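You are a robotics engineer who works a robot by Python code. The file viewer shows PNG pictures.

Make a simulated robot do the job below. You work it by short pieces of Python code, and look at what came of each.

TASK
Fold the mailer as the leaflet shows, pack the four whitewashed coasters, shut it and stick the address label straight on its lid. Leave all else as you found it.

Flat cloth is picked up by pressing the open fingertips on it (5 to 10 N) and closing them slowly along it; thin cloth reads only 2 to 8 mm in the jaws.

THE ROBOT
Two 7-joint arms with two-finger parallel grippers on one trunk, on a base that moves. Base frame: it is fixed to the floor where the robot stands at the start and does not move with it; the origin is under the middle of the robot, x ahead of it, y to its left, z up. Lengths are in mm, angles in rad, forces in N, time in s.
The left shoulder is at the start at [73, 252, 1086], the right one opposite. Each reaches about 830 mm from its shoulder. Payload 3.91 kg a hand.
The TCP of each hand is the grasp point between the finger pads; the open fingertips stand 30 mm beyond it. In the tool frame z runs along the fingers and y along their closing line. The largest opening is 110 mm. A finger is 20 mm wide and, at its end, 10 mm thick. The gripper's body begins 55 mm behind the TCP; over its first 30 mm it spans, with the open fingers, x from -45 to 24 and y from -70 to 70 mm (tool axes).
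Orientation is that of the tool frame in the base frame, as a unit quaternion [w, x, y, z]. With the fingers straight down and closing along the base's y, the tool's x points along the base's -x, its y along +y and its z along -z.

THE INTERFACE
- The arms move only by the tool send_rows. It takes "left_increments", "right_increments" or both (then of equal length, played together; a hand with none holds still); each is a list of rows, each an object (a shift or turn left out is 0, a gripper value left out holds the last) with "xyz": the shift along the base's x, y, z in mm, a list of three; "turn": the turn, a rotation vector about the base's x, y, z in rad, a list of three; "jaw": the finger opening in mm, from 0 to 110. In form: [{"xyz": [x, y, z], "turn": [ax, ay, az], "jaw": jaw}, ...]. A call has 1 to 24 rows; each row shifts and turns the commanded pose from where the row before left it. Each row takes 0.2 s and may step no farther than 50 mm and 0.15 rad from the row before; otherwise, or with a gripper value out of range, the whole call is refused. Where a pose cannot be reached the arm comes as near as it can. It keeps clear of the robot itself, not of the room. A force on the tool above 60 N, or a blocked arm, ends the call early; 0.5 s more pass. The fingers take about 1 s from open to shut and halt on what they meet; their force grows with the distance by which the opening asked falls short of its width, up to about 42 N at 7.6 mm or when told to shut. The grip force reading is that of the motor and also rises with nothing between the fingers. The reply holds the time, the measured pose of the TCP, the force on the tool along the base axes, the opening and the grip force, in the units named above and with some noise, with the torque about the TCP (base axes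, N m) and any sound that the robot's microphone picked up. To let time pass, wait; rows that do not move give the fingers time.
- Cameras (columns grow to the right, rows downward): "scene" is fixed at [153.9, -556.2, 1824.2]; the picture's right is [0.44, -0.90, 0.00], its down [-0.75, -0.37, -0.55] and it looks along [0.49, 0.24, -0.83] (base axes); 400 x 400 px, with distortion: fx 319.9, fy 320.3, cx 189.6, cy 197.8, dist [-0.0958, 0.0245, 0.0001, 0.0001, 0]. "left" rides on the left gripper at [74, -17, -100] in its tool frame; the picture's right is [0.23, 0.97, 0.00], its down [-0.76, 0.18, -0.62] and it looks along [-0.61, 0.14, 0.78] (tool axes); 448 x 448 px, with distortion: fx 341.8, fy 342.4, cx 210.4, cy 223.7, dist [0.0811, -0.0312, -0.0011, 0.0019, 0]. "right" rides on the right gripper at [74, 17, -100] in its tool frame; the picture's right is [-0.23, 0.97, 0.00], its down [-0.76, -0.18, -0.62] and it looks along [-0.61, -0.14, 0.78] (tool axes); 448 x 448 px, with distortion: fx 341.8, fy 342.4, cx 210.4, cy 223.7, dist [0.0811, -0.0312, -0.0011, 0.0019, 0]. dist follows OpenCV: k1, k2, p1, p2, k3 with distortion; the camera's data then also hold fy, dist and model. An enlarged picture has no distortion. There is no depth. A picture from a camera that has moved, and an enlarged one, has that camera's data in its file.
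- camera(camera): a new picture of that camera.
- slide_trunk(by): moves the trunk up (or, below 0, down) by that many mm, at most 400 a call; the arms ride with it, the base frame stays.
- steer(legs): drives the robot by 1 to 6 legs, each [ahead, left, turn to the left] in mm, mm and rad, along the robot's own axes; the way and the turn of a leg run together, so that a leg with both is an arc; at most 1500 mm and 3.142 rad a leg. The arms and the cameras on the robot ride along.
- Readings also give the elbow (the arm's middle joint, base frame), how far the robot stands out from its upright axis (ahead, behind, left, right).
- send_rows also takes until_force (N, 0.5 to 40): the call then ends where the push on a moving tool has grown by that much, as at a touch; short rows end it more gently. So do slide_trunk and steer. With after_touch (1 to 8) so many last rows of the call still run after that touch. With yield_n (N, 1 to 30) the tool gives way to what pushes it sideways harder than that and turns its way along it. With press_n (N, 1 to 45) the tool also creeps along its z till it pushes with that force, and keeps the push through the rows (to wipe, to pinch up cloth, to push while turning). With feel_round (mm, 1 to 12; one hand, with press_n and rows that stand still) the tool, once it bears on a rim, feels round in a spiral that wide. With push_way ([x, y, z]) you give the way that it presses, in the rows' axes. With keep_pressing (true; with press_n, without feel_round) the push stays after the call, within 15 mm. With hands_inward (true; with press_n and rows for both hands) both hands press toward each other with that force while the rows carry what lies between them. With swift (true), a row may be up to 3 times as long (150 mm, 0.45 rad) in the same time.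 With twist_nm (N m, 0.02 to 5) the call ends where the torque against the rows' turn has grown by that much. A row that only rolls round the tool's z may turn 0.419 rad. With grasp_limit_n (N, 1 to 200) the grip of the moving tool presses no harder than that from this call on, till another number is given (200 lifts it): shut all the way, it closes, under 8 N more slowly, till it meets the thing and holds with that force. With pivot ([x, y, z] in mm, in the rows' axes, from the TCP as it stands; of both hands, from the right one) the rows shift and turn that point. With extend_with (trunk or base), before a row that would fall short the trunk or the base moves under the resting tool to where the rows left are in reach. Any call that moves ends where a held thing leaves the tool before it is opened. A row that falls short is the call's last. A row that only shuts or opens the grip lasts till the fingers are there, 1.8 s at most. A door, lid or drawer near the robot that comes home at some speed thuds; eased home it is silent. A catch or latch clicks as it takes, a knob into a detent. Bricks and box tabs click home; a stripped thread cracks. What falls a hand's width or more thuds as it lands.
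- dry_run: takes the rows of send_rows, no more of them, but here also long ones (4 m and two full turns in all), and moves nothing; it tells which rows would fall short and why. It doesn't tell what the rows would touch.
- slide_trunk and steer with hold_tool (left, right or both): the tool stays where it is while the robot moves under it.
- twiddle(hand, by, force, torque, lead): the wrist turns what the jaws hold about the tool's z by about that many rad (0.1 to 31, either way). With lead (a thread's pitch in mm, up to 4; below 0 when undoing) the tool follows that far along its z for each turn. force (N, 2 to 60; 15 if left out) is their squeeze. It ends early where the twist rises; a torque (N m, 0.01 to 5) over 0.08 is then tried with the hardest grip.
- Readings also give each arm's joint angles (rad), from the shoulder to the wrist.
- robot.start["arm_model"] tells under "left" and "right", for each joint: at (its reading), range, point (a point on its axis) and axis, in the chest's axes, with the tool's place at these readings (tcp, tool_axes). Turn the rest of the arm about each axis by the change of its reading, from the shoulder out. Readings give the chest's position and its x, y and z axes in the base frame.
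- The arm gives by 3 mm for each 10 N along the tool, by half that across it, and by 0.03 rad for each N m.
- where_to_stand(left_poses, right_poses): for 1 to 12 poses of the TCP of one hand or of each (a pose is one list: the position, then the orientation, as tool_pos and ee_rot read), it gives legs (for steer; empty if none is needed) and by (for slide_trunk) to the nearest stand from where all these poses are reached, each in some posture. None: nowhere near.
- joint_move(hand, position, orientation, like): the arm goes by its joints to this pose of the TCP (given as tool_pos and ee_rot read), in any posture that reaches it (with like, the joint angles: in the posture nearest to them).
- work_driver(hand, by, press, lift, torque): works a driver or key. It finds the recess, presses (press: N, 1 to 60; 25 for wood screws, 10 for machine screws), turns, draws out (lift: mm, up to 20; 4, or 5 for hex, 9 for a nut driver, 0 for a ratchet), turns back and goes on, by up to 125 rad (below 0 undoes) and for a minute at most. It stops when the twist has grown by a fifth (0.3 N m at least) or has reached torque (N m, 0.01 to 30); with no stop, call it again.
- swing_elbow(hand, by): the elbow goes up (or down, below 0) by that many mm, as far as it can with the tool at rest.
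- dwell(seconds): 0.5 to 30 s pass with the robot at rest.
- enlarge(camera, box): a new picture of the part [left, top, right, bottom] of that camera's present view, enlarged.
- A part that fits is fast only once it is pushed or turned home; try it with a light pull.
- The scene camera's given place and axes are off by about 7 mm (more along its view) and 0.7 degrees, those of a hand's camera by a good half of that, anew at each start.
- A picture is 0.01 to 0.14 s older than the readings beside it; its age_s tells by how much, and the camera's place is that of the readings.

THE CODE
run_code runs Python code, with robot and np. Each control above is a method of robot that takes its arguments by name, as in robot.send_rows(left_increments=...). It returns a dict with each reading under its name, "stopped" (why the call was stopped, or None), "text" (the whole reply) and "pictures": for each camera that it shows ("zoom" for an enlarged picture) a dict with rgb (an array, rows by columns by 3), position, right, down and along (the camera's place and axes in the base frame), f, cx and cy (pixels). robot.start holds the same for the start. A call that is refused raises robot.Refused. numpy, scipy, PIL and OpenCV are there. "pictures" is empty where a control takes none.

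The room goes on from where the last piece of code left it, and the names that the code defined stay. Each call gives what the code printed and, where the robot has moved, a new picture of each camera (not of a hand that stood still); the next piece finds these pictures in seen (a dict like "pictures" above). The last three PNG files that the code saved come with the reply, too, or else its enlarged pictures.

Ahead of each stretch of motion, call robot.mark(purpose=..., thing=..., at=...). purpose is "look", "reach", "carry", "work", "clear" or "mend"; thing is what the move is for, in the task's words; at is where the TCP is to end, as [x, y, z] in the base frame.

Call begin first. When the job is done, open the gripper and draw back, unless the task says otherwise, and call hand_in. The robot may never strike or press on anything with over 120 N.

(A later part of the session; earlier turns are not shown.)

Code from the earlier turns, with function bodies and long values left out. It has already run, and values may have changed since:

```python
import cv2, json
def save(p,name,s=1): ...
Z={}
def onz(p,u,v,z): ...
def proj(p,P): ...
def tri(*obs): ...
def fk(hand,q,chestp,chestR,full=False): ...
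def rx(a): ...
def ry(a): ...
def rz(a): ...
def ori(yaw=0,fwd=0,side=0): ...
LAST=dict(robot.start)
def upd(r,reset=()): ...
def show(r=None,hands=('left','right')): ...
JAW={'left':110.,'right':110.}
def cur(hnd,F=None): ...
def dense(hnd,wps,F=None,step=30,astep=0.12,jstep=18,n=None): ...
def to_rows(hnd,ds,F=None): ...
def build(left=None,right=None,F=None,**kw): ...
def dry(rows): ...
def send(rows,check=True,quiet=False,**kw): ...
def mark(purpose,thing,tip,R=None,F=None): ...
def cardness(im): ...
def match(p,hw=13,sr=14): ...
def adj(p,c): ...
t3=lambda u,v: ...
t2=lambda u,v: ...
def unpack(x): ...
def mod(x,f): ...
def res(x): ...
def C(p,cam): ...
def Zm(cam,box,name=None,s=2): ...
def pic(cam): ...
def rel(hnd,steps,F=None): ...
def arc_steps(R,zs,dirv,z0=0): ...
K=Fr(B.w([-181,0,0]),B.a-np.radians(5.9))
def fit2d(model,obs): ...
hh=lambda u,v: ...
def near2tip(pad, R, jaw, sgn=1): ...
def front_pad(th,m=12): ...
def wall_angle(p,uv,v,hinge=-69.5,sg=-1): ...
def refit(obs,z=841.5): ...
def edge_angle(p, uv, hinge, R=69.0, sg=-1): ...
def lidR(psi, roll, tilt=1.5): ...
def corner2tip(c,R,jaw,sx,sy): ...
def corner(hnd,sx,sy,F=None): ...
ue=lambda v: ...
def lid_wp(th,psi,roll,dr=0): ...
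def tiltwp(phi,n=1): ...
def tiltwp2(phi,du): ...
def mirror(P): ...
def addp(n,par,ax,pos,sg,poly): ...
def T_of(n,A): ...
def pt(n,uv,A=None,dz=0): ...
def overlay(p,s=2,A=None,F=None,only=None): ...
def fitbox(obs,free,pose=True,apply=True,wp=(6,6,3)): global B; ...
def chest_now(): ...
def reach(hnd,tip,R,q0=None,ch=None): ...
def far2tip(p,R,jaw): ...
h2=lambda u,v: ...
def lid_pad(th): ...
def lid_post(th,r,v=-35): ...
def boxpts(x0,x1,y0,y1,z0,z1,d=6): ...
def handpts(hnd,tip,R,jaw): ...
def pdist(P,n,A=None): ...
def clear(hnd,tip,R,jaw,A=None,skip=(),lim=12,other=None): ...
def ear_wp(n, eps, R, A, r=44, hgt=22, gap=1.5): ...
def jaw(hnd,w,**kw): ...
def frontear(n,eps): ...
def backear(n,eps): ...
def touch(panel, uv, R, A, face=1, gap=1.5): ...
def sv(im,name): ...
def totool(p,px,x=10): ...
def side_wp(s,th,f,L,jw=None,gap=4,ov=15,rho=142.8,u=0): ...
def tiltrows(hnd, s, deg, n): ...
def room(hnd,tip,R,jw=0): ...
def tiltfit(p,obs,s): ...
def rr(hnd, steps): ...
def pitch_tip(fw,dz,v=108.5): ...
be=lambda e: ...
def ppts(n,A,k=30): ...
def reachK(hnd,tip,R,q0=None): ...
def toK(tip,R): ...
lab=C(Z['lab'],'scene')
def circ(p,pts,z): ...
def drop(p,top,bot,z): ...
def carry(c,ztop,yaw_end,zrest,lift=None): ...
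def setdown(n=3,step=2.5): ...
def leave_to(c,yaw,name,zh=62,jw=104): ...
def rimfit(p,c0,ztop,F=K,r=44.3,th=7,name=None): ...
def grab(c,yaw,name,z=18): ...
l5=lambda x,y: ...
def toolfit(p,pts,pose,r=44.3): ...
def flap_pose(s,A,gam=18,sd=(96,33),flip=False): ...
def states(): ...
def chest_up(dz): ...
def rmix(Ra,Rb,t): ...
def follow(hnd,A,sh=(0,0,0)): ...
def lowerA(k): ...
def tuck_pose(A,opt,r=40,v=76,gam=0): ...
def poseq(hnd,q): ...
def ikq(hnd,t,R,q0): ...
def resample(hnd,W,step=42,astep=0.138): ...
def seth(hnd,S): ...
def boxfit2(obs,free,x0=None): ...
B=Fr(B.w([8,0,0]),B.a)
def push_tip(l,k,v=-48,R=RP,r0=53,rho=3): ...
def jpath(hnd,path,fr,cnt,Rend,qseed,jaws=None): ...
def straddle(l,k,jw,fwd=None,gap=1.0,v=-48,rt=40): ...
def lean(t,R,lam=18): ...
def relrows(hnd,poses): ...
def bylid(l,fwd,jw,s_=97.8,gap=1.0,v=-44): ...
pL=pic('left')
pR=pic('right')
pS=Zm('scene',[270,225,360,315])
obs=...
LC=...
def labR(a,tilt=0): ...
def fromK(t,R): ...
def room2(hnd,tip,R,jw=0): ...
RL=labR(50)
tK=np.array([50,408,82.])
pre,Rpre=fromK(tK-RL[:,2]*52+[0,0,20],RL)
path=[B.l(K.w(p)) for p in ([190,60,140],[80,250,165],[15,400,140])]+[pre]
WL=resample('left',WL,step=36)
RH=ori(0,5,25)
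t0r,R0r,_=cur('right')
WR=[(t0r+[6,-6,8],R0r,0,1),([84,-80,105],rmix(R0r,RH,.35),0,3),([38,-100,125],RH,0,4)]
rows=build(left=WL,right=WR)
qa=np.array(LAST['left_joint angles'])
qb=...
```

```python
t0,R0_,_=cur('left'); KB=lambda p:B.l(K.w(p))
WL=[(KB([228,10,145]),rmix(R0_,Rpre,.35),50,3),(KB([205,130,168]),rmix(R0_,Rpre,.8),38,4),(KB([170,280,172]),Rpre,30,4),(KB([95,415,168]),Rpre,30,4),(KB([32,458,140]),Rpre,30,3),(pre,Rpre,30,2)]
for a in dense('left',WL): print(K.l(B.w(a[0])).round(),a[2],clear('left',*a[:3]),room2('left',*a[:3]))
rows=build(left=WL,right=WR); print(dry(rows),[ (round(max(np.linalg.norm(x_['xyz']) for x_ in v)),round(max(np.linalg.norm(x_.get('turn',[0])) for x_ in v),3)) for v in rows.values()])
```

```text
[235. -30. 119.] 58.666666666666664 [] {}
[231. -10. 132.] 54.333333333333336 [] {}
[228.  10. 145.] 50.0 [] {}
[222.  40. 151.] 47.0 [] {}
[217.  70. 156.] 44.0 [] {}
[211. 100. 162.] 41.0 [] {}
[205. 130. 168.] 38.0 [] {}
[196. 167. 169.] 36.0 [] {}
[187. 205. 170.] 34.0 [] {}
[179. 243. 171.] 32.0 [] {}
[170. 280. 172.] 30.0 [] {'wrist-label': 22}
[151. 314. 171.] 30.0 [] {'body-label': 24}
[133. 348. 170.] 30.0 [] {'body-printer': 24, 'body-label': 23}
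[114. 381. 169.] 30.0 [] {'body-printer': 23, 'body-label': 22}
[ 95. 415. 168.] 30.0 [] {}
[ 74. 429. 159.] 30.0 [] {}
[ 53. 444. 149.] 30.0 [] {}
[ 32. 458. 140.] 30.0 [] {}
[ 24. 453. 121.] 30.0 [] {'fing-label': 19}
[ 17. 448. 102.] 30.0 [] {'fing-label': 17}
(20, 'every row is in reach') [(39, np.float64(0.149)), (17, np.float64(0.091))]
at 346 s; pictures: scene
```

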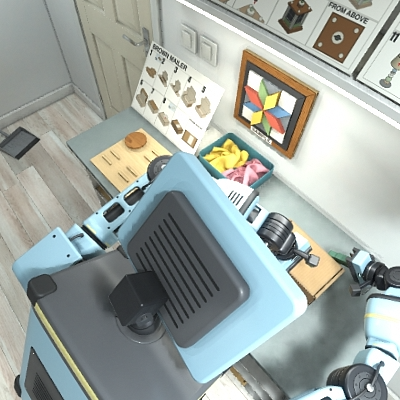

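```python
WL=[(KB([228,10,147]),rmix(R0_,Rpre,.33),50,3),(KB([205,130,174]),rmix(R0_,Rpre,.76),38,4),(KB([170,280,180]),Rpre,30,4),(KB([95,415,176]),Rpre,30,4),(KB([32,458,143]),Rpre,30,3),(pre,Rpre,30,2)]
rows=build(left=WL,right=WR)
mark('reach','address label',pre,Rpre)
r=send(rows); print(K.l(LAST['left_elbow']).round(),cur('left',K)[0].round(1))
pL=pic('left'); pR=pic('right'); o=cv2.resize(pL['rgb'],None,fx=2,fy=2,interpolation=cv2.INTER_CUBIC)
for q in proj(pL,K.w(LC)): cv2.circle(o,tuple(int(x) for x in (q+.5)*2-.5),3,(255,0,0),-1)
sv(o,'a.png'); sv(overlay(pR),'b.png'); pS=Zm('scene',[250,210,360,320]); sv(overlay(pS),'c.png')
```

```text
stopped: None ["left joints allow a turn about the tool's z of: [2.094, -4.712]", "right joints allow a turn about the tool's z of: [2.618, -3.665]"]
  left tip [-310.6  451.7  102.8] z [ 0.68 -0.74 -0.  ] y [-0.01 -0.   -1.  ] F [-0.1 -0.   0.2] jaw 30.3 g 0.2 q [ 0.77  2.04 -1.25  2.21 -2.34 -1.12 -1.29]
  right tip [  36.5 -100.4  128. ] z [ 0.09  0.42 -0.9 ] y [0.01 0.91 0.42] F [-0.4 -0.8 -0.2] jaw 0.2 g 1.9 q [ 2.37  0.67 -1.79  1.24  2.1  -1.27  0.59]
[-277.  639.  372.] [ 14.8 448.6 102.8]
at 352 s; pictures: scene, right, left, a.png, b.png, c.png
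```

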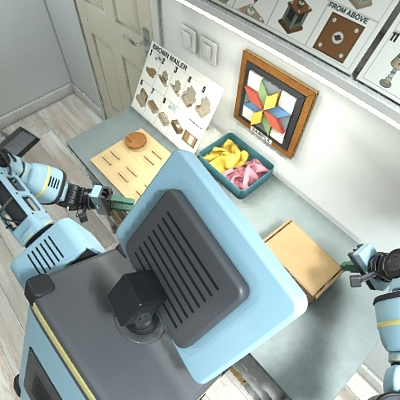

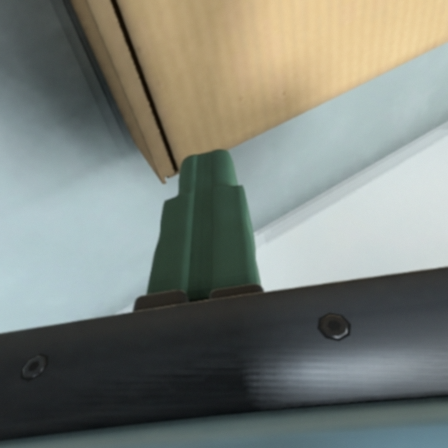

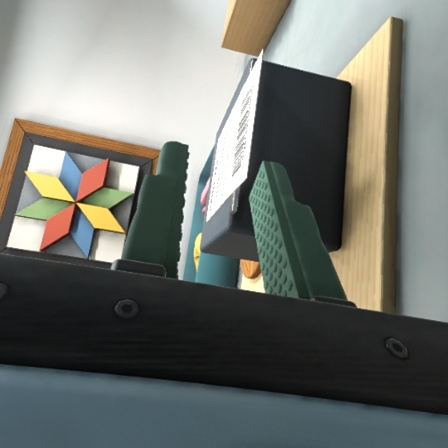

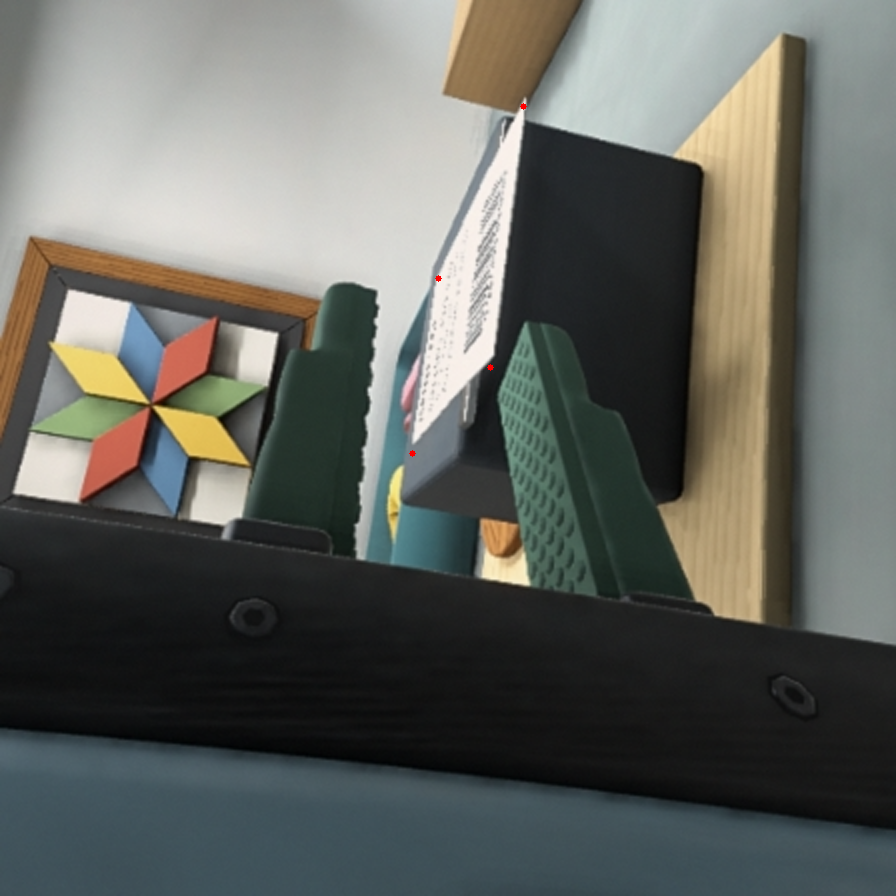

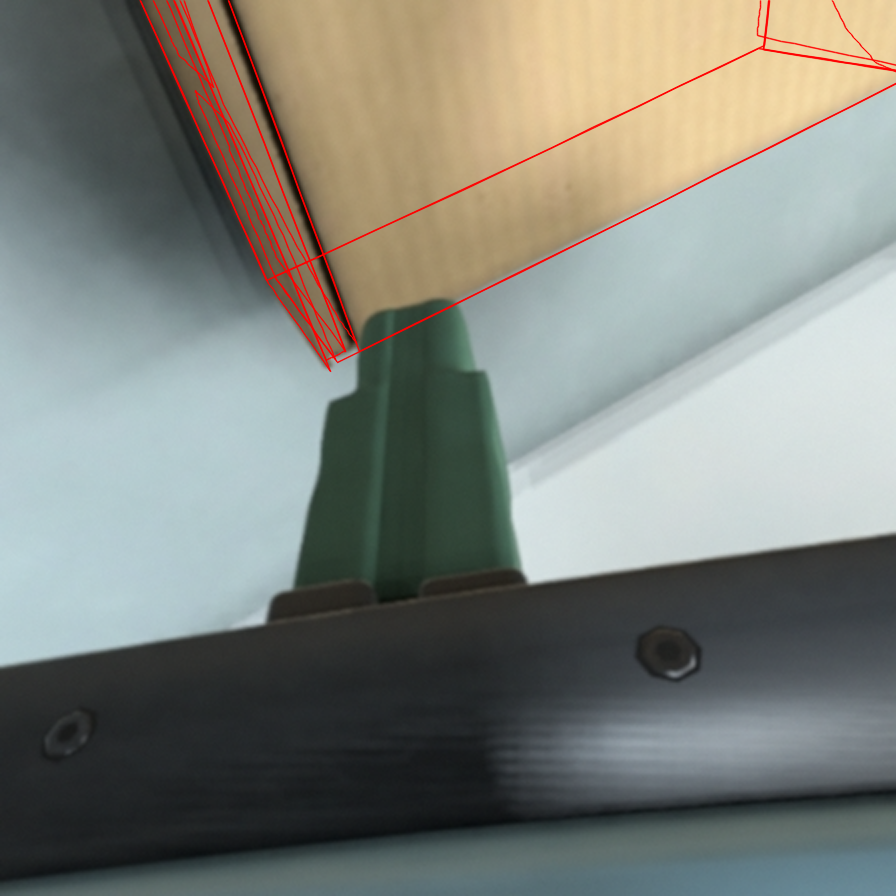

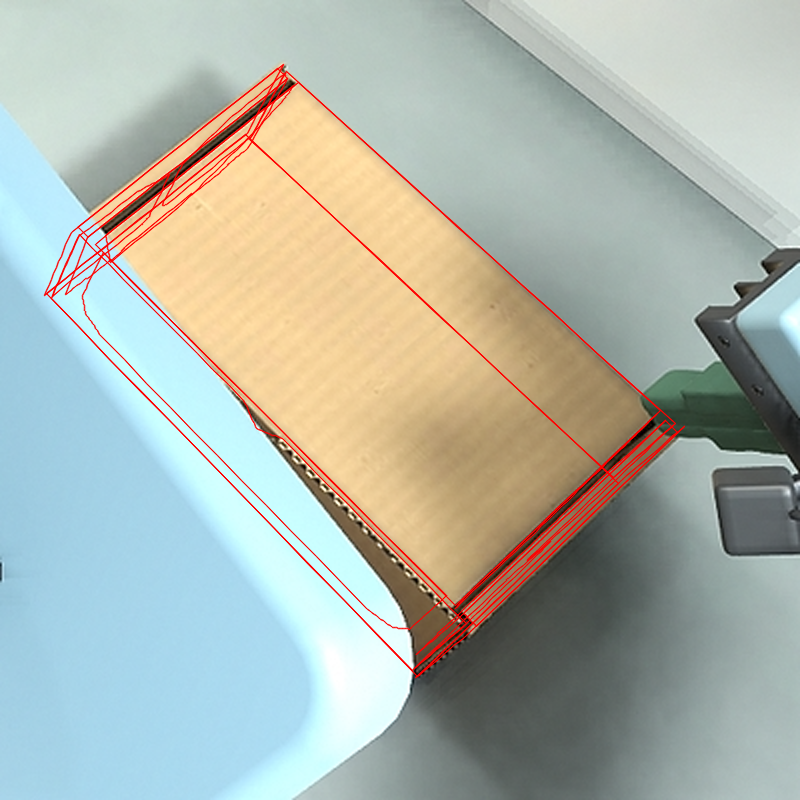

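```python
za=Zm('left',[170,40,370,240],'a.png'); zb=Zm('left',[195,150,275,230],'b.png')
```

```text
at 352 s; pictures: a.png, b.png
```

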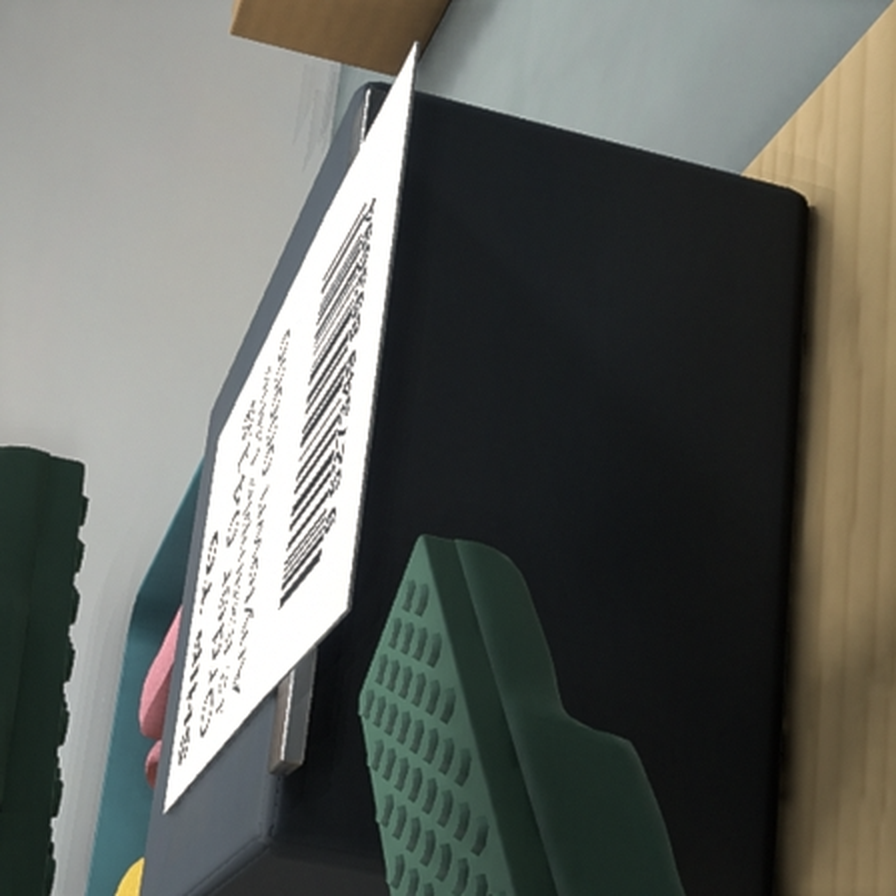

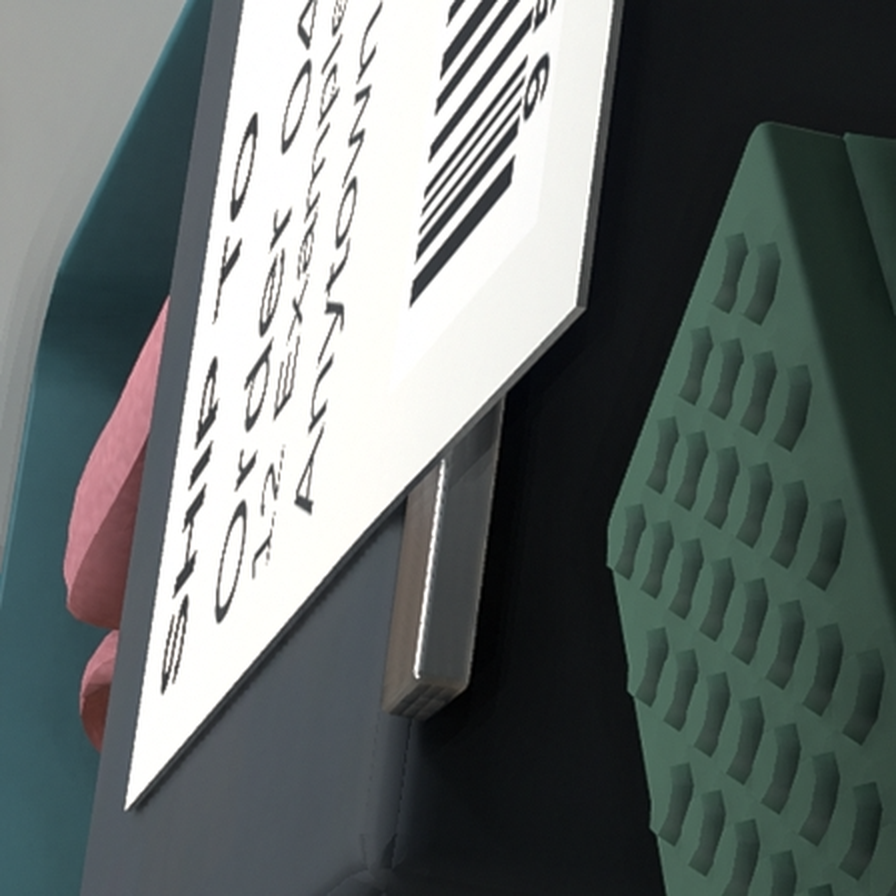

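```python
LC=[]
for a,b in (((164,812),(421,150)),((219,437),(605,322)),((415,42),(276,570)),((348,607),(98,386))):
    X,e=tri((za,*hh(*a)),(lab,*hh(*b))); LC.append(K.l(X)); print(K.l(X).round(1),e)
LC=np.array(LC); print(np.linalg.norm(LC-np.roll(LC,-1,0),axis=1).round(1))
X,e=tri((zb,*hh(417,676)),(lab,*hh(143,310))); print('bar front-left top',K.l(X).round(1),e)
X,e=tri((za,*hh(368,90)),(lab,*hh(381,543))); print('bar front-right top',K.l(X).round(1),e)
d=(LC[0]+LC[1]-LC[2]-LC[3])/2; print('long axis',np.degrees(np.arctan2(d[1],d[0])).round(2))
```

```text
[150.6 440.7  84.6] [1.4, 1.4]
[152.7 364.5  84.1] [1.0, 1.0]
[ 38.8 362.7  83.4] [0.7, 0.7]
[ 37.1 438.   83.6] [1.0, 1.0]
[ 76.2 113.9  75.4 113.5]
bar front-left top [ 61.  450.1  83.3] [0.7, 0.7]
bar front-right top [ 64.4 351.   83.1] [0.9, 0.9]
long axis 1.11
at 352 s; pictures: none, as the robot has not moved
```

```python
tK=np.array([48,406,83.8])
mark('reach','address label',tK,RL,F=K)
r=send(build(left=[(tK-RL[:,2]*36+[0,0,5],RL,26,1),(tK-RL[:,2]*16,RL,20,1),(tK,RL,14,1)],F=K),quiet=True); print(cur('left',K)[0].round(1),cur('left',K)[1].round(3),LAST['left_contact_force'])
pL=pic('left'); o=cv2.resize(pL['rgb'],None,fx=2,fy=2,interpolation=cv2.INTER_CUBIC)
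for q in proj(pL,K.w(LC)): cv2.circle(o,tuple(int(x) for x in (q+.5)*2-.5),3,(255,0,0),-1)
sv(o,'a.png'); zb=Zm('left',[180,120,290,230],'b.png')
```

```text
[ 46.5 404.9  82.9] [[-0.77  0.    0.64]
 [-0.64  0.   -0.77]
 [-0.01 -1.   -0.  ]] [-0.3, 0.0, -0.1]
at 353 s; pictures: scene, left, a.png, b.png
```

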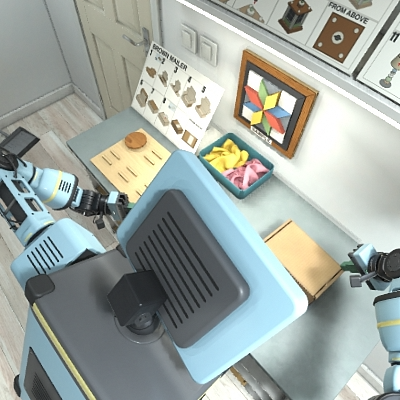

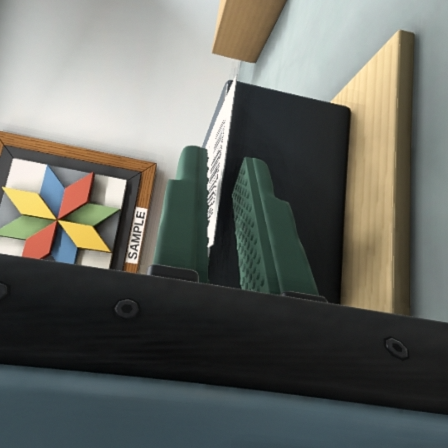

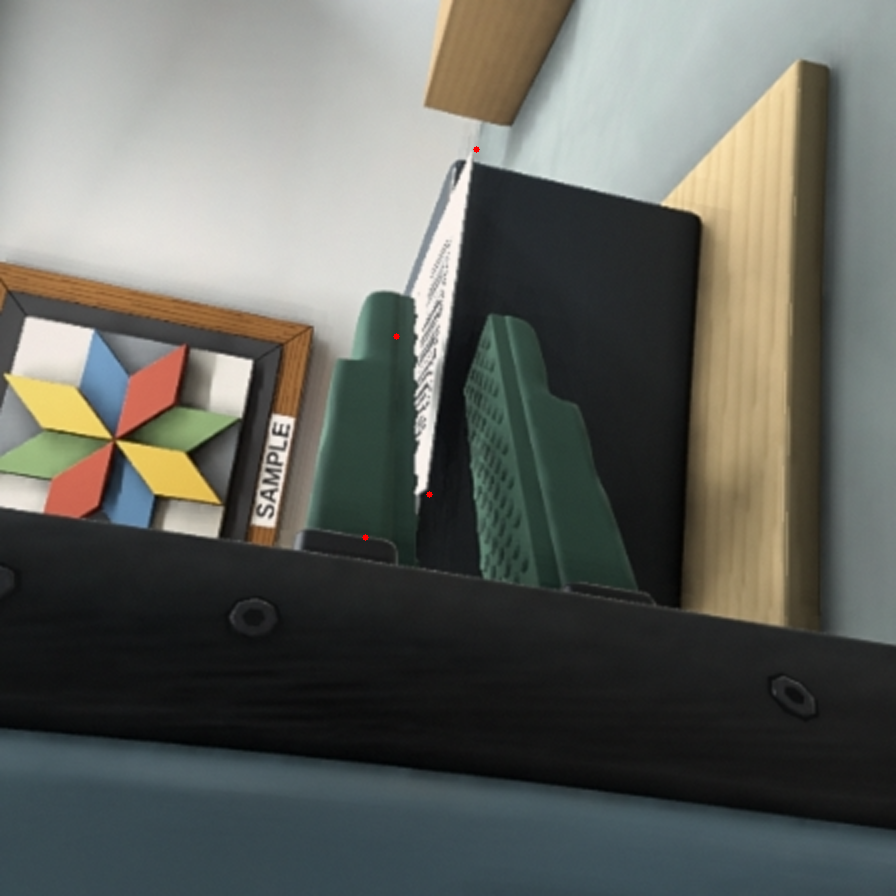

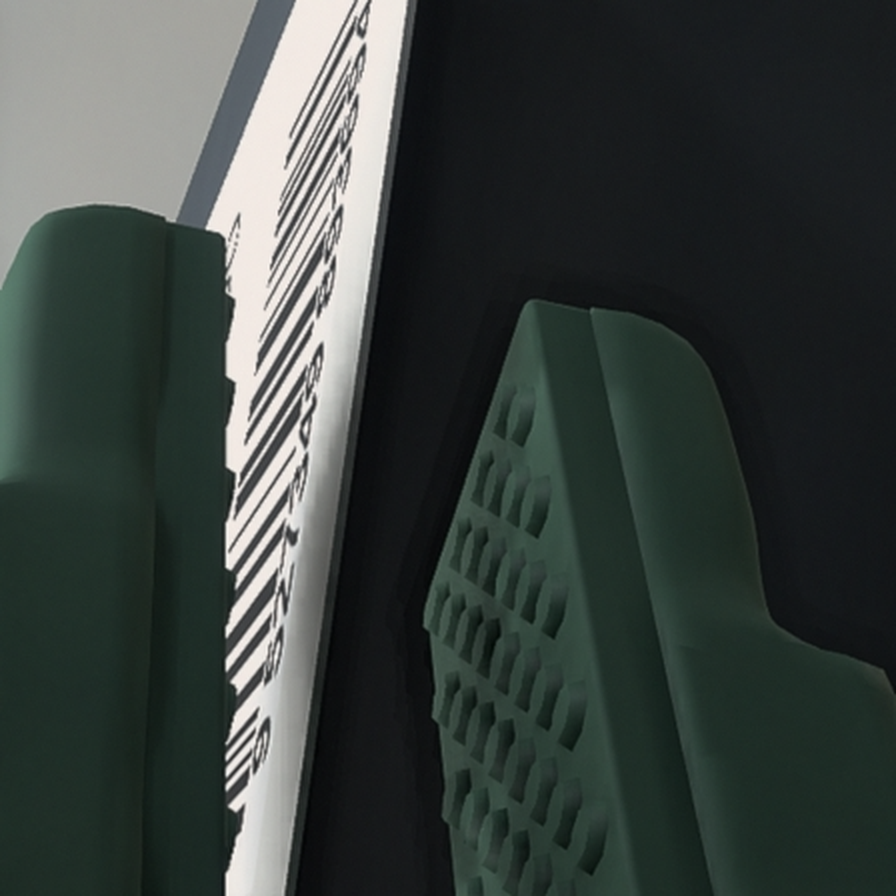

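```python
d=K.d(RL[:,2]*2+[0,0,1.5])
r=upd(robot.send_rows(left_increments=[{'xyz':[float(x) for x in d],'jaw':7},{'jaw':0}])); JAW['left']=0; show(r,('left',)); print(cur('left',K)[0].round(1))
pL=pic('left'); o=cv2.resize(pL['rgb'],None,fx=2,fy=2,interpolation=cv2.INTER_CUBIC)
for q in proj(pL,K.w(LC)): cv2.circle(o,tuple(int(x) for x in (q+.5)*2-.5),3,(255,0,0),-1)
sv(o,'a.png')
t,R,_=cur('left',K); LT=(LC-t)@R; print(LT.round(1))
```

```text
stopped: None ["left joints allow a turn about the tool's z of: [1.745, -4.712]"]
  left tip [-276.   407.5   83.6] z [ 0.68 -0.73 -0.  ] y [ 0.  0. -1.] F [-0.8  0.4  0.1] jaw 0.2 g 42.0 q [ 0.78  1.89 -1.16  2.26 -2.28 -0.9  -1.36]
[ 47.2 402.8  83.6]
[[-103.4   -0.6   37.8]
 [ -55.8   -0.5   97.3]
 [  32.3    0.    25.2]
 [ -15.     0.2  -33.5]]
at 353 s; pictures: scene, left, a.png
```

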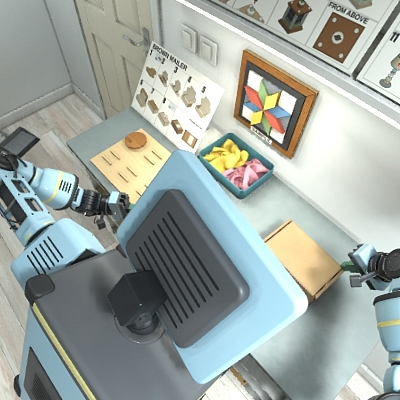

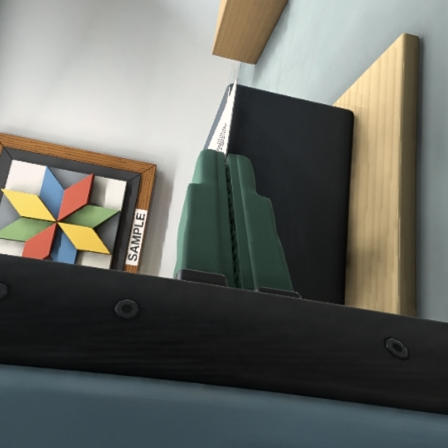

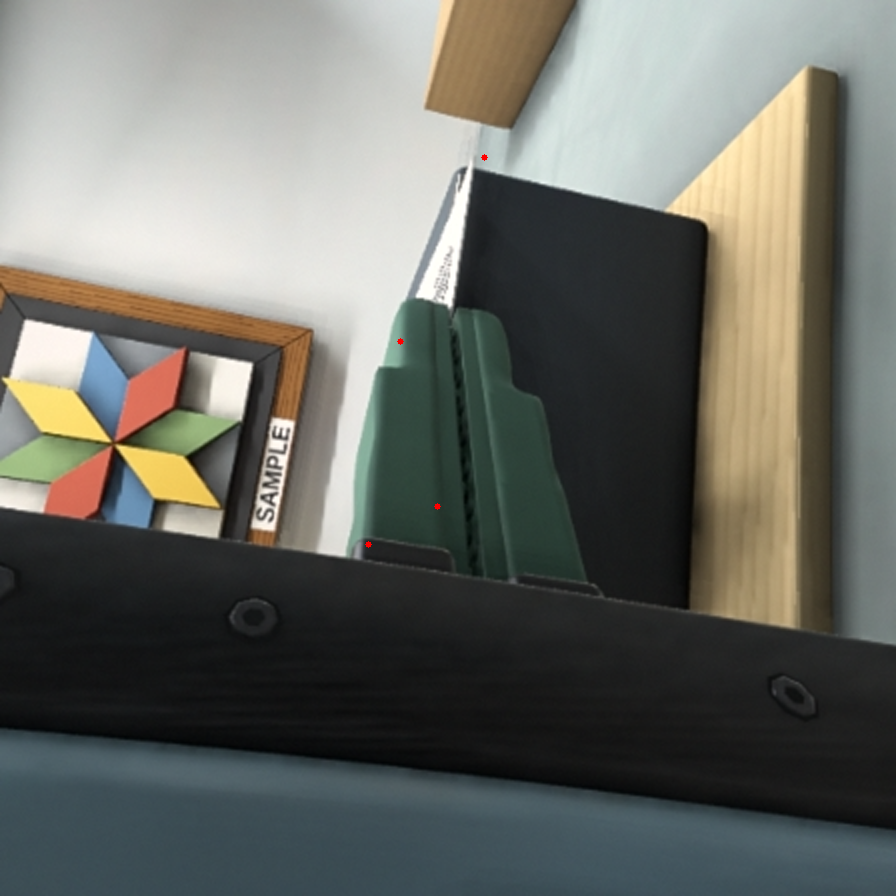

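```python
mark('carry','address label',K.l(B.w([-48,-21,90])),RL,F=K)
r=send(rel('left',[[-1,0,3],[-1,0,5],[-1,0,5],[0,0,5]],F=K),until_force=5); print(cur('left',K)[0].round(1))
def showlab(p,name):
    t,R,_=cur('left',K); o=cv2.resize(p['rgb'],None,fx=2,fy=2,interpolation=cv2.INTER_CUBIC)
    for q in proj(p,K.w(LT@R.T+t)): cv2.circle(o,tuple(int(x) for x in (q+.5)*2-.5),3,(255,0,0),-1)
    sv(o,name)
pL=pic('left'); showlab(pL,'a.png')
```

```text
stopped: None ["left joints allow a turn about the tool's z of: [2.094, -4.712]"]
  left tip [-276.7  409.4  102.4] z [ 0.68 -0.73 -0.  ] y [ 0.  0. -1.] F [ 0.4 -0.4 -0.6] jaw 0.2 g 42.4 q [ 0.79  1.95 -1.14  2.29 -2.27 -0.92 -1.34]
[ 46.6 404.7 102.4]
at 355 s; pictures: scene, left, a.png
```

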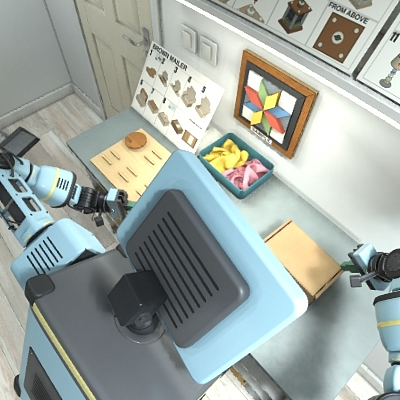

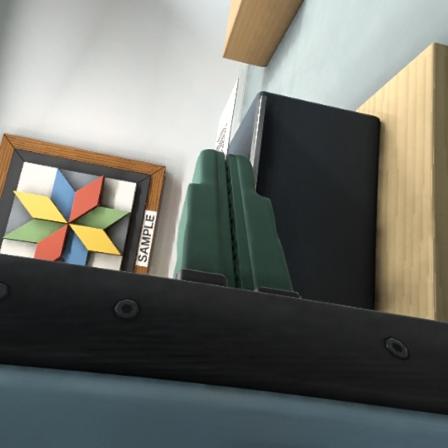

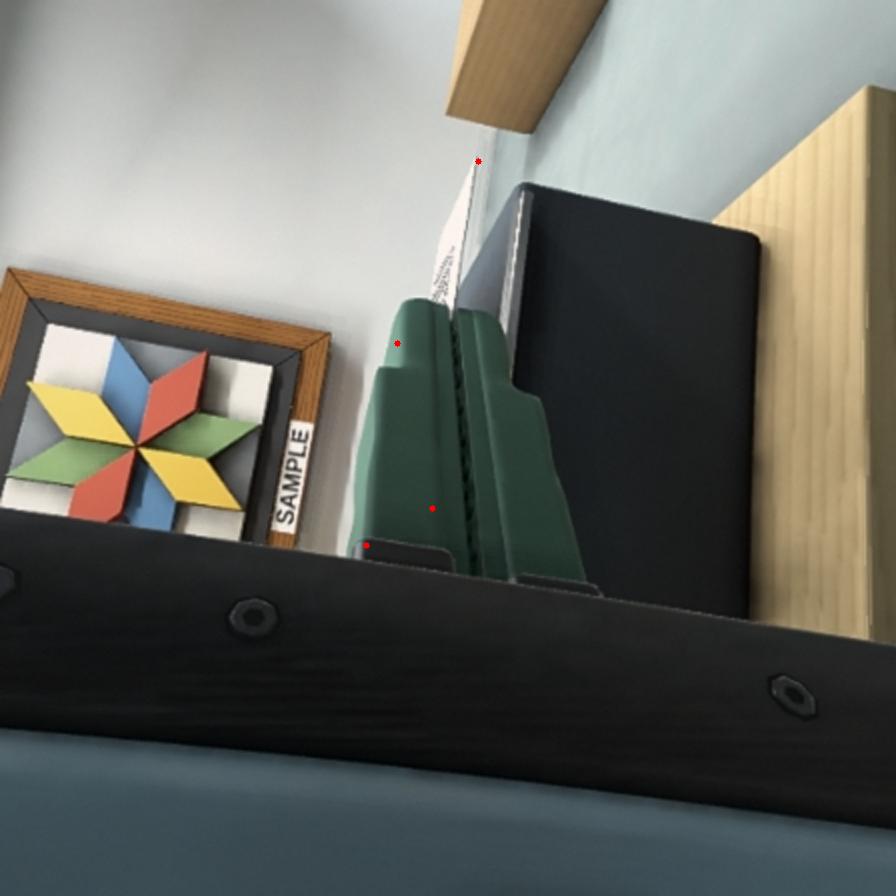

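```python
ex=(LT[0]+LT[1]-LT[2]-LT[3]); ex[1]=0; ex/=np.linalg.norm(ex); ez=np.array([0,-1.,0]); EL=np.c_[ex,np.cross(ez,ex),ez]   # label axes in tool frame
farT=(LT[0]+LT[1])/2; farT[1]=0
def labpose(far,tilt,yaw=0):
    R=rz(yaw)@ry(tilt)@EL.T; return np.array(far,float)-R@farT,R
th_,Rh=labpose([57.5,-21,71.5+14],9); print(th_.round(1),Rh.round(2),(LT@Rh.T+th_).round(1))
t0,R0_,_=cur('left')
WL=[(KB([50,425,140]),R0_,0,1),(KB([85,420,174]),R0_,0,2),(KB([170,280,180]),R0_,0,4),(KB([228,110,160]),rmix(R0_,Rh,.6),0,5),(th_+[-6,22,18],Rh,0,3),(th_,Rh,0,2)]
oR=('right',)+cur('right')
for a in dense('left',WL): print(K.l(B.w(a[0])).round(),clear('left',*a[:3],other=oR),room2('left',*a[:3]))
rows=build(left=WL); print(dry(rows),[ (round(max(np.linalg.norm(x_['xyz']) for x_ in v)),round(max(np.linalg.norm(x_.get('turn',[0])) for x_ in v),3)) for v in rows.values()])
```

```text
[-45.6 -18.7 101.8] [[-0.77 -0.16  0.62]
 [-0.63  0.   -0.78]
 [ 0.12 -0.99 -0.1 ]] [[ 57.3  17.1  86.1]
 [ 57.9 -59.1  85.9]
 [-54.7 -58.7 103.3]
 [-55.   16.7 103.1]]
[ 50. 425. 140.] [] {}
[ 67. 423. 157.] [] {}
[ 85. 420. 174.] [] {}
[106. 385. 176.] [] {}
[127. 350. 177.] [] {}
[149. 315. 178.] [] {}
[170. 280. 180.] [] {}
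[182. 246. 176.] [] {}
[193. 212. 172.] [] {}
[205. 178. 168.] [] {}
[216. 144. 164.] [] {}
[228. 110. 160.] [] {}
[236.  69. 147.] [] {}
[244.  29. 133.] [] {}
[252. -12. 120.] [] {}
[255. -23. 111.] [] {}
[257. -34. 102.] ['body-front:10'] {}
(17, 'every row is in reach') [(43, np.float64(0.023))]
at 355 s; pictures: scene
```

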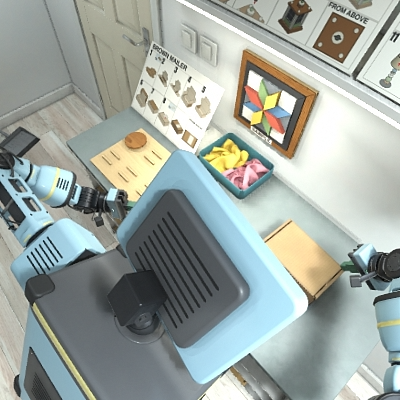

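```python
for tilt in (9,11,12,13):
    t,R=labpose([56.5,-21,71.5],tilt); print(tilt,t.round(1),clear('left',t,R,0),room2('left',t,R))
TILT=12.5
th_,Rh=labpose([56.5,-21,71.5+13],TILT)
WL=[(KB([50,425,140]),R0_,0,1),(KB([85,420,174]),R0_,0,2),(KB([170,280,180]),R0_,0,4),(KB([228,110,162]),rmix(R0_,Rh,.6),0,5),(th_+[-6,22,18],Rh,0,3),(th_,Rh,0,2)]
rows=build(left=WL)
mark('carry','address label',labpose([56.5,-21,71.5],TILT)[0],Rh)
r=send(rows); print(th_.round(1))
pL=pic('left'); pR=pic('right'); pS=Zm('scene',[262,215,352,305]); showlab(pS,'c.png'); showlab(pR,'b.png'); showlab(pL,'a.png')
```

```text
9 [-46.6 -18.7  87.8] ['fing-front:5', 'fing-lid:4', 'fing-tuck:6', 'body-front:6', 'body-lid:9', 'body-tuck:9'] {}
11 [-46.  -18.7  91.4] ['fing-front:10', 'fing-lid:8', 'fing-tuck:10', 'body-front:7', 'body-lid:10', 'body-tuck:10'] {}
12 [-45.6 -18.7  93.2] ['fing-front:12', 'fing-lid:10', 'fing-tuck:12', 'body-front:8', 'body-lid:10', 'body-tuck:10'] {}
13 [-45.2 -18.7  95. ] ['fing-lid:12', 'body-front:8', 'body-lid:11', 'body-tuck:11'] {}
stopped: stopped in row 15 (left hand): the arm was blocked (forearm on something outside); the commanded pose is now the measured one ["left joints allow a turn about the tool's z of: [2.443, -3.491]", 'the left forearm leant on something, up to 61 N', 'hardest press of base, trunk or arm so far: 58 N', 'stops so far: 1', 'stopped in row 15 (left hand): the arm was blocked (forearm on something outside); the commanded pose is now the measured one']
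  left tip [-76.4  98.3 178.4] z [ 0.64 -0.76 -0.08] y [-0.13 -0.01 -0.99] F [ 0.9 -0.5  0.5] jaw 0.2 g 41.4 q [ 1.43  0.65 -0.95  2.15 -2.55  0.58 -0.92]
[-45.4 -18.7 107.1]
at 359 s; hardest press of base, trunk or arm so far: 58 N; pictures: scene, left, c.png, b.png, a.png
```

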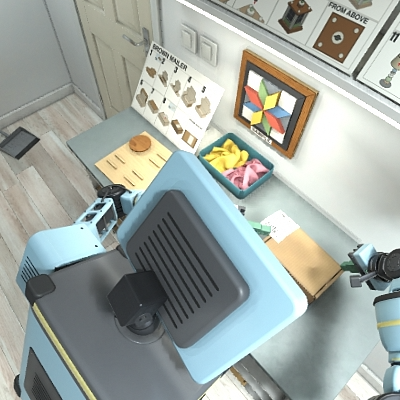

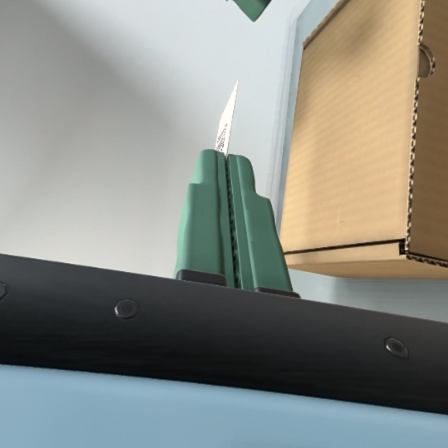

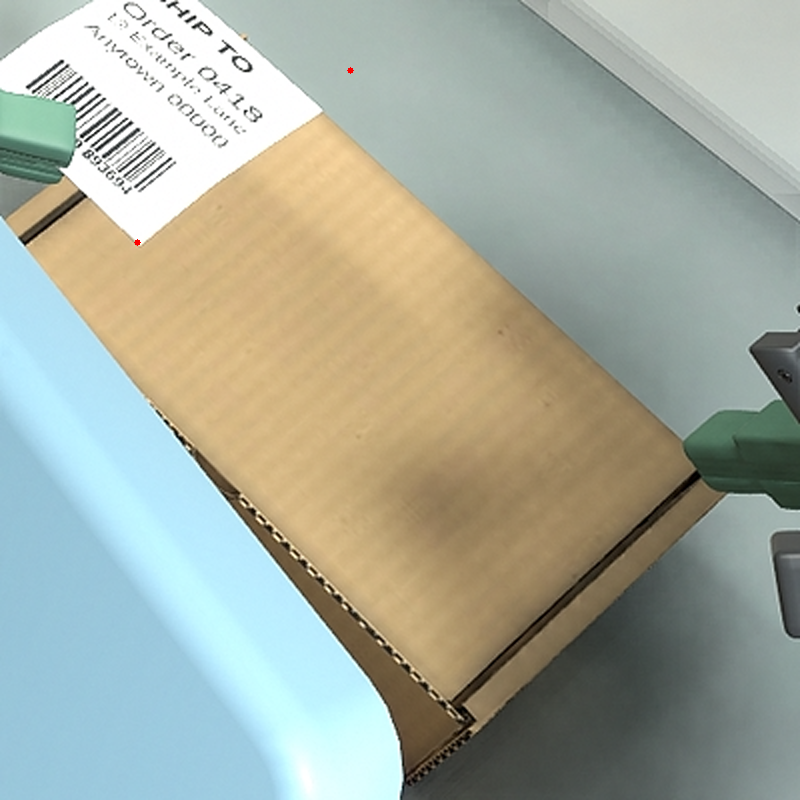

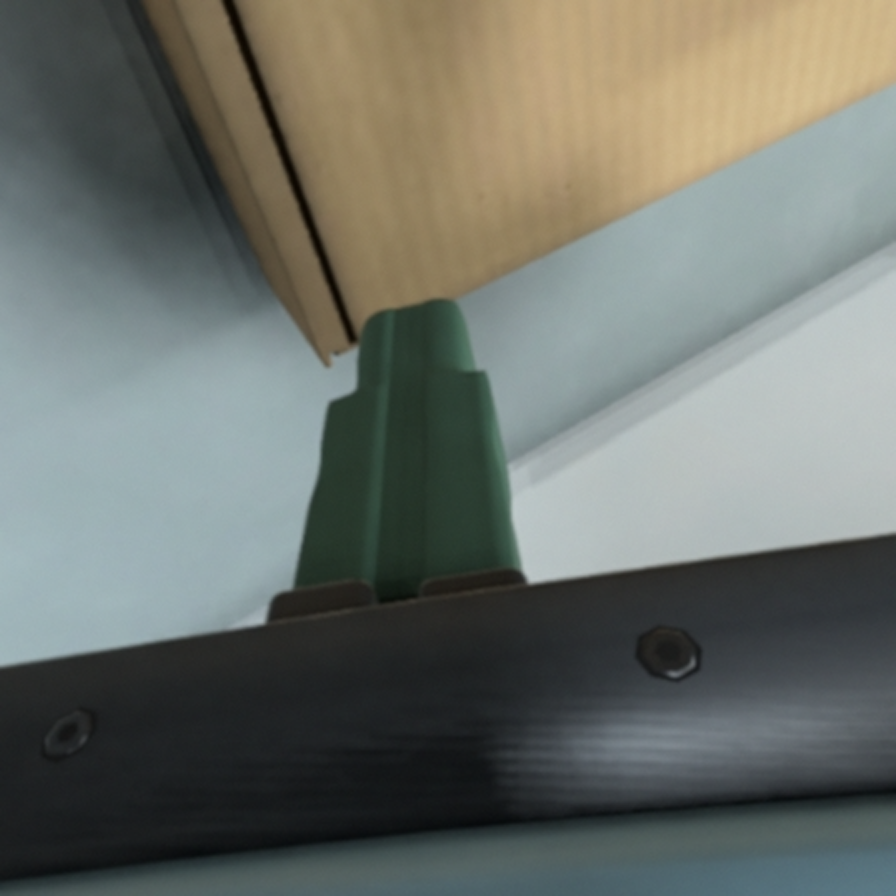

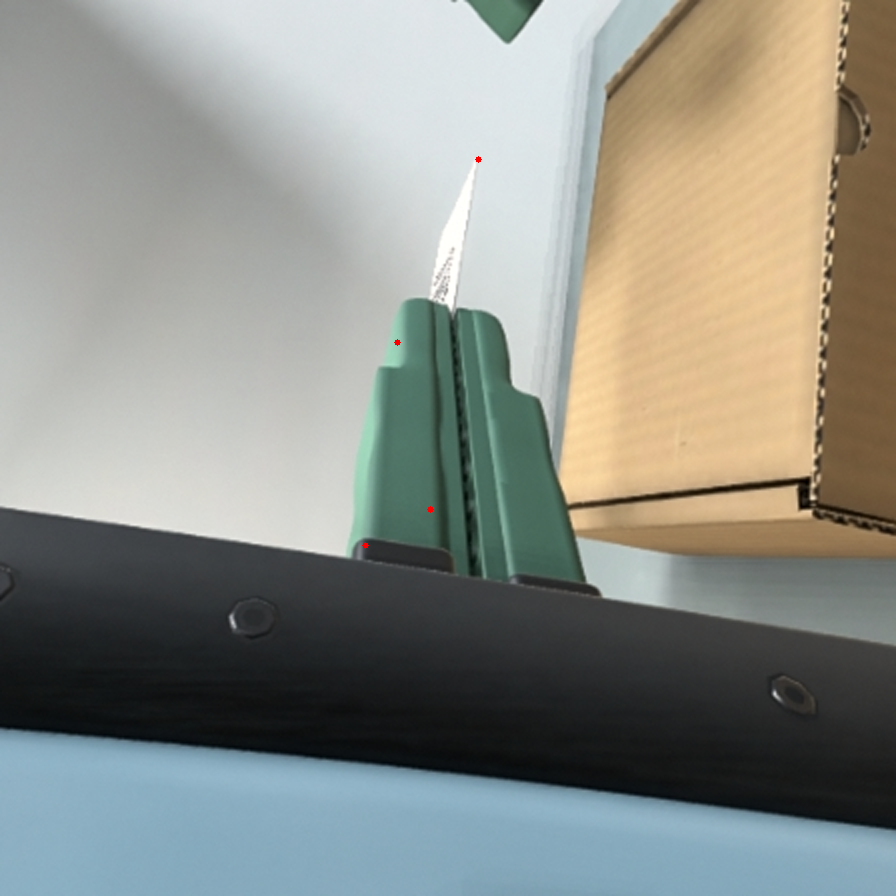

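```python
for k in ('left_elbow','left_contact_force','left_moment','left_joint angles','left_tool_pos','chest position'): print(k,LAST[k])
print('elbow K',K.l(np.array(LAST['left_elbow'])))
cp,cR=chest_now()
q=np.array(LAST['left_joint angles'])
tcp,T,pts,axs=fk('left',q,cp,cR,full=True)
print(np.round(K.l(pts),0)); print(K.l(tcp))
s=pic('scene'); sv(cv2.resize(s['rgb'],None,fx=2,fy=2,interpolation=cv2.INTER_CUBIC),'s.png')
z1=Zm('scene',[70,100,270,300],'z1.png')
l=pic('left'); sv(cv2.resize(l['rgb'],None,fx=2,fy=2,interpolation=cv2.INTER_CUBIC),'l.png')
```

```text
left_elbow [559.9, -68.6, 921.8]
left_contact_force [0.6, -0.8, 0.5]
left_moment [0.01, 0.0, 0.0]
left_joint angles [1.426, 0.646, -0.946, 2.149, -2.553, 0.576, -0.922]
left_tool_pos [619.1, -539.4, 1020.7]
chest position [172.3, -380.8, 1096.9]
elbow K [-24.95 518.34  81.8 ]
[[-247.  262.  247.]
 [-248.  332.  247.]
 [-188.  393.  196.]
 [ -23.  518.   84.]
 [  34.  438.  113.]
 [  99.  257.  196.]
 [ 132.  214.  191.]]
[214.03 107.06 180.89]
at 359 s; hardest press of base, trunk or arm so far: 58 N; pictures: s.png, z1.png, l.png
```

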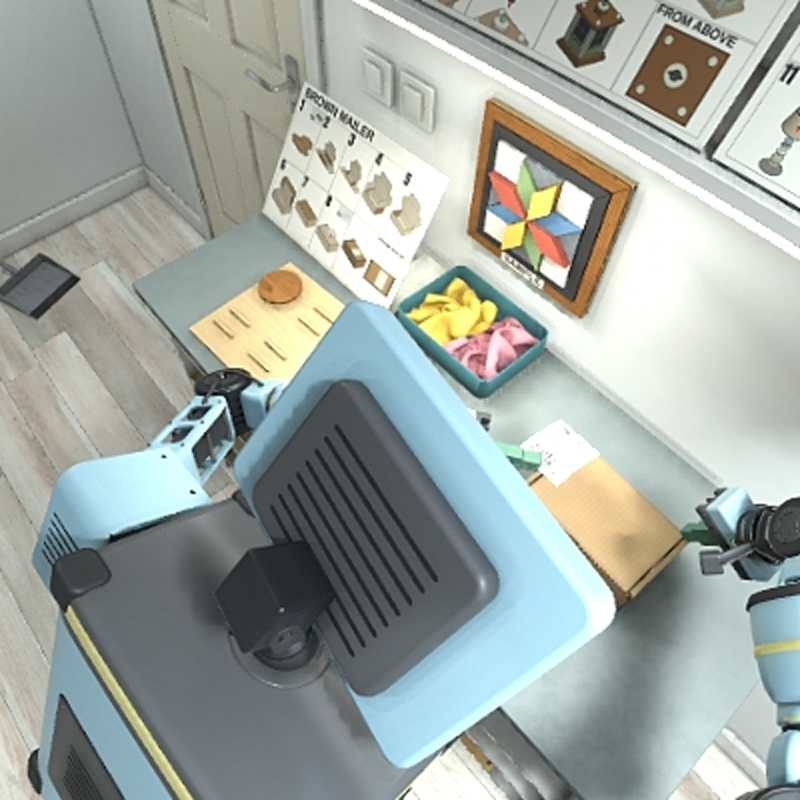

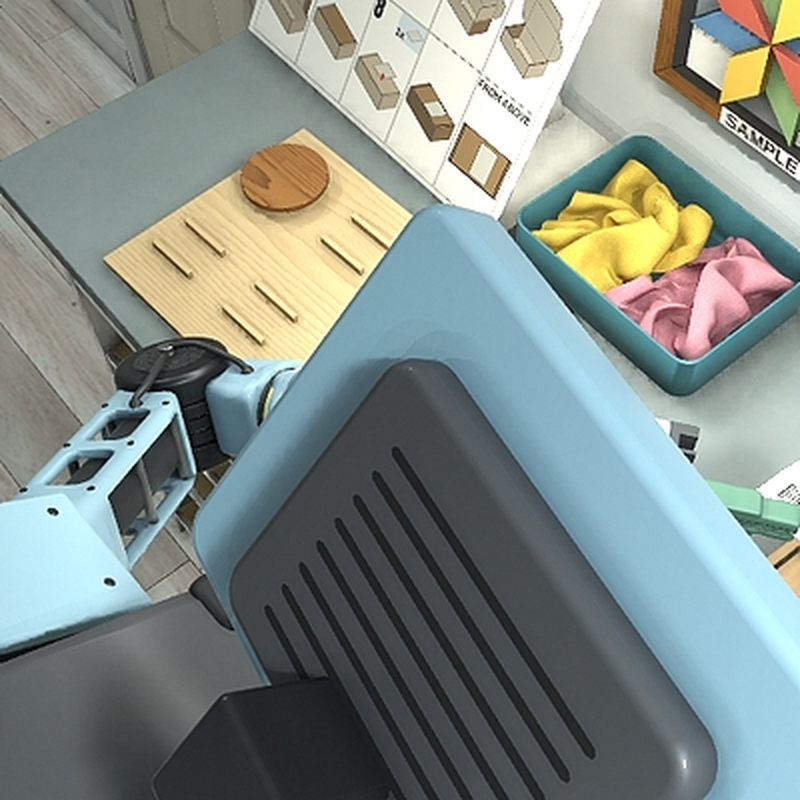

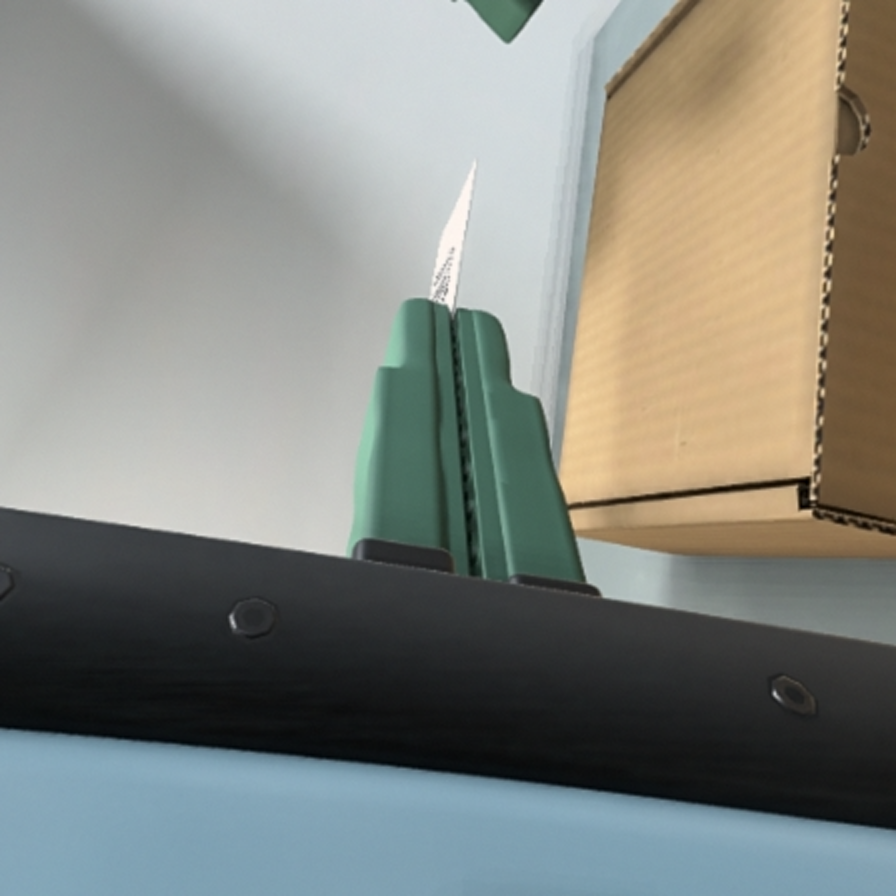

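```python
print(list(Z.keys()))
s0=robot.start['pictures']['scene']
a=cv2.resize(s0['rgb'][100:300,70:270],None,fx=4,fy=4,interpolation=cv2.INTER_CUBIC)
b=cv2.resize(s['rgb'][100:300,70:270],None,fx=4,fy=4,interpolation=cv2.INTER_CUBIC)
sv(np.hstack([a,b]),'cmp.png')
sv(cv2.resize(Z['tray']['rgb'],None,fx=2,fy=2,interpolation=cv2.INTER_CUBIC),'tray.png')
```

```text
['leaf', 'box', 'tray', 'l1', 'l2', 'l3', 'l4', 'r1', 'r2', 'll', 'all', 'g', 'fa', 'lab', 'r3', 'l2a']
at 359 s; hardest press of base, trunk or arm so far: 58 N; pictures: cmp.png, tray.png
```

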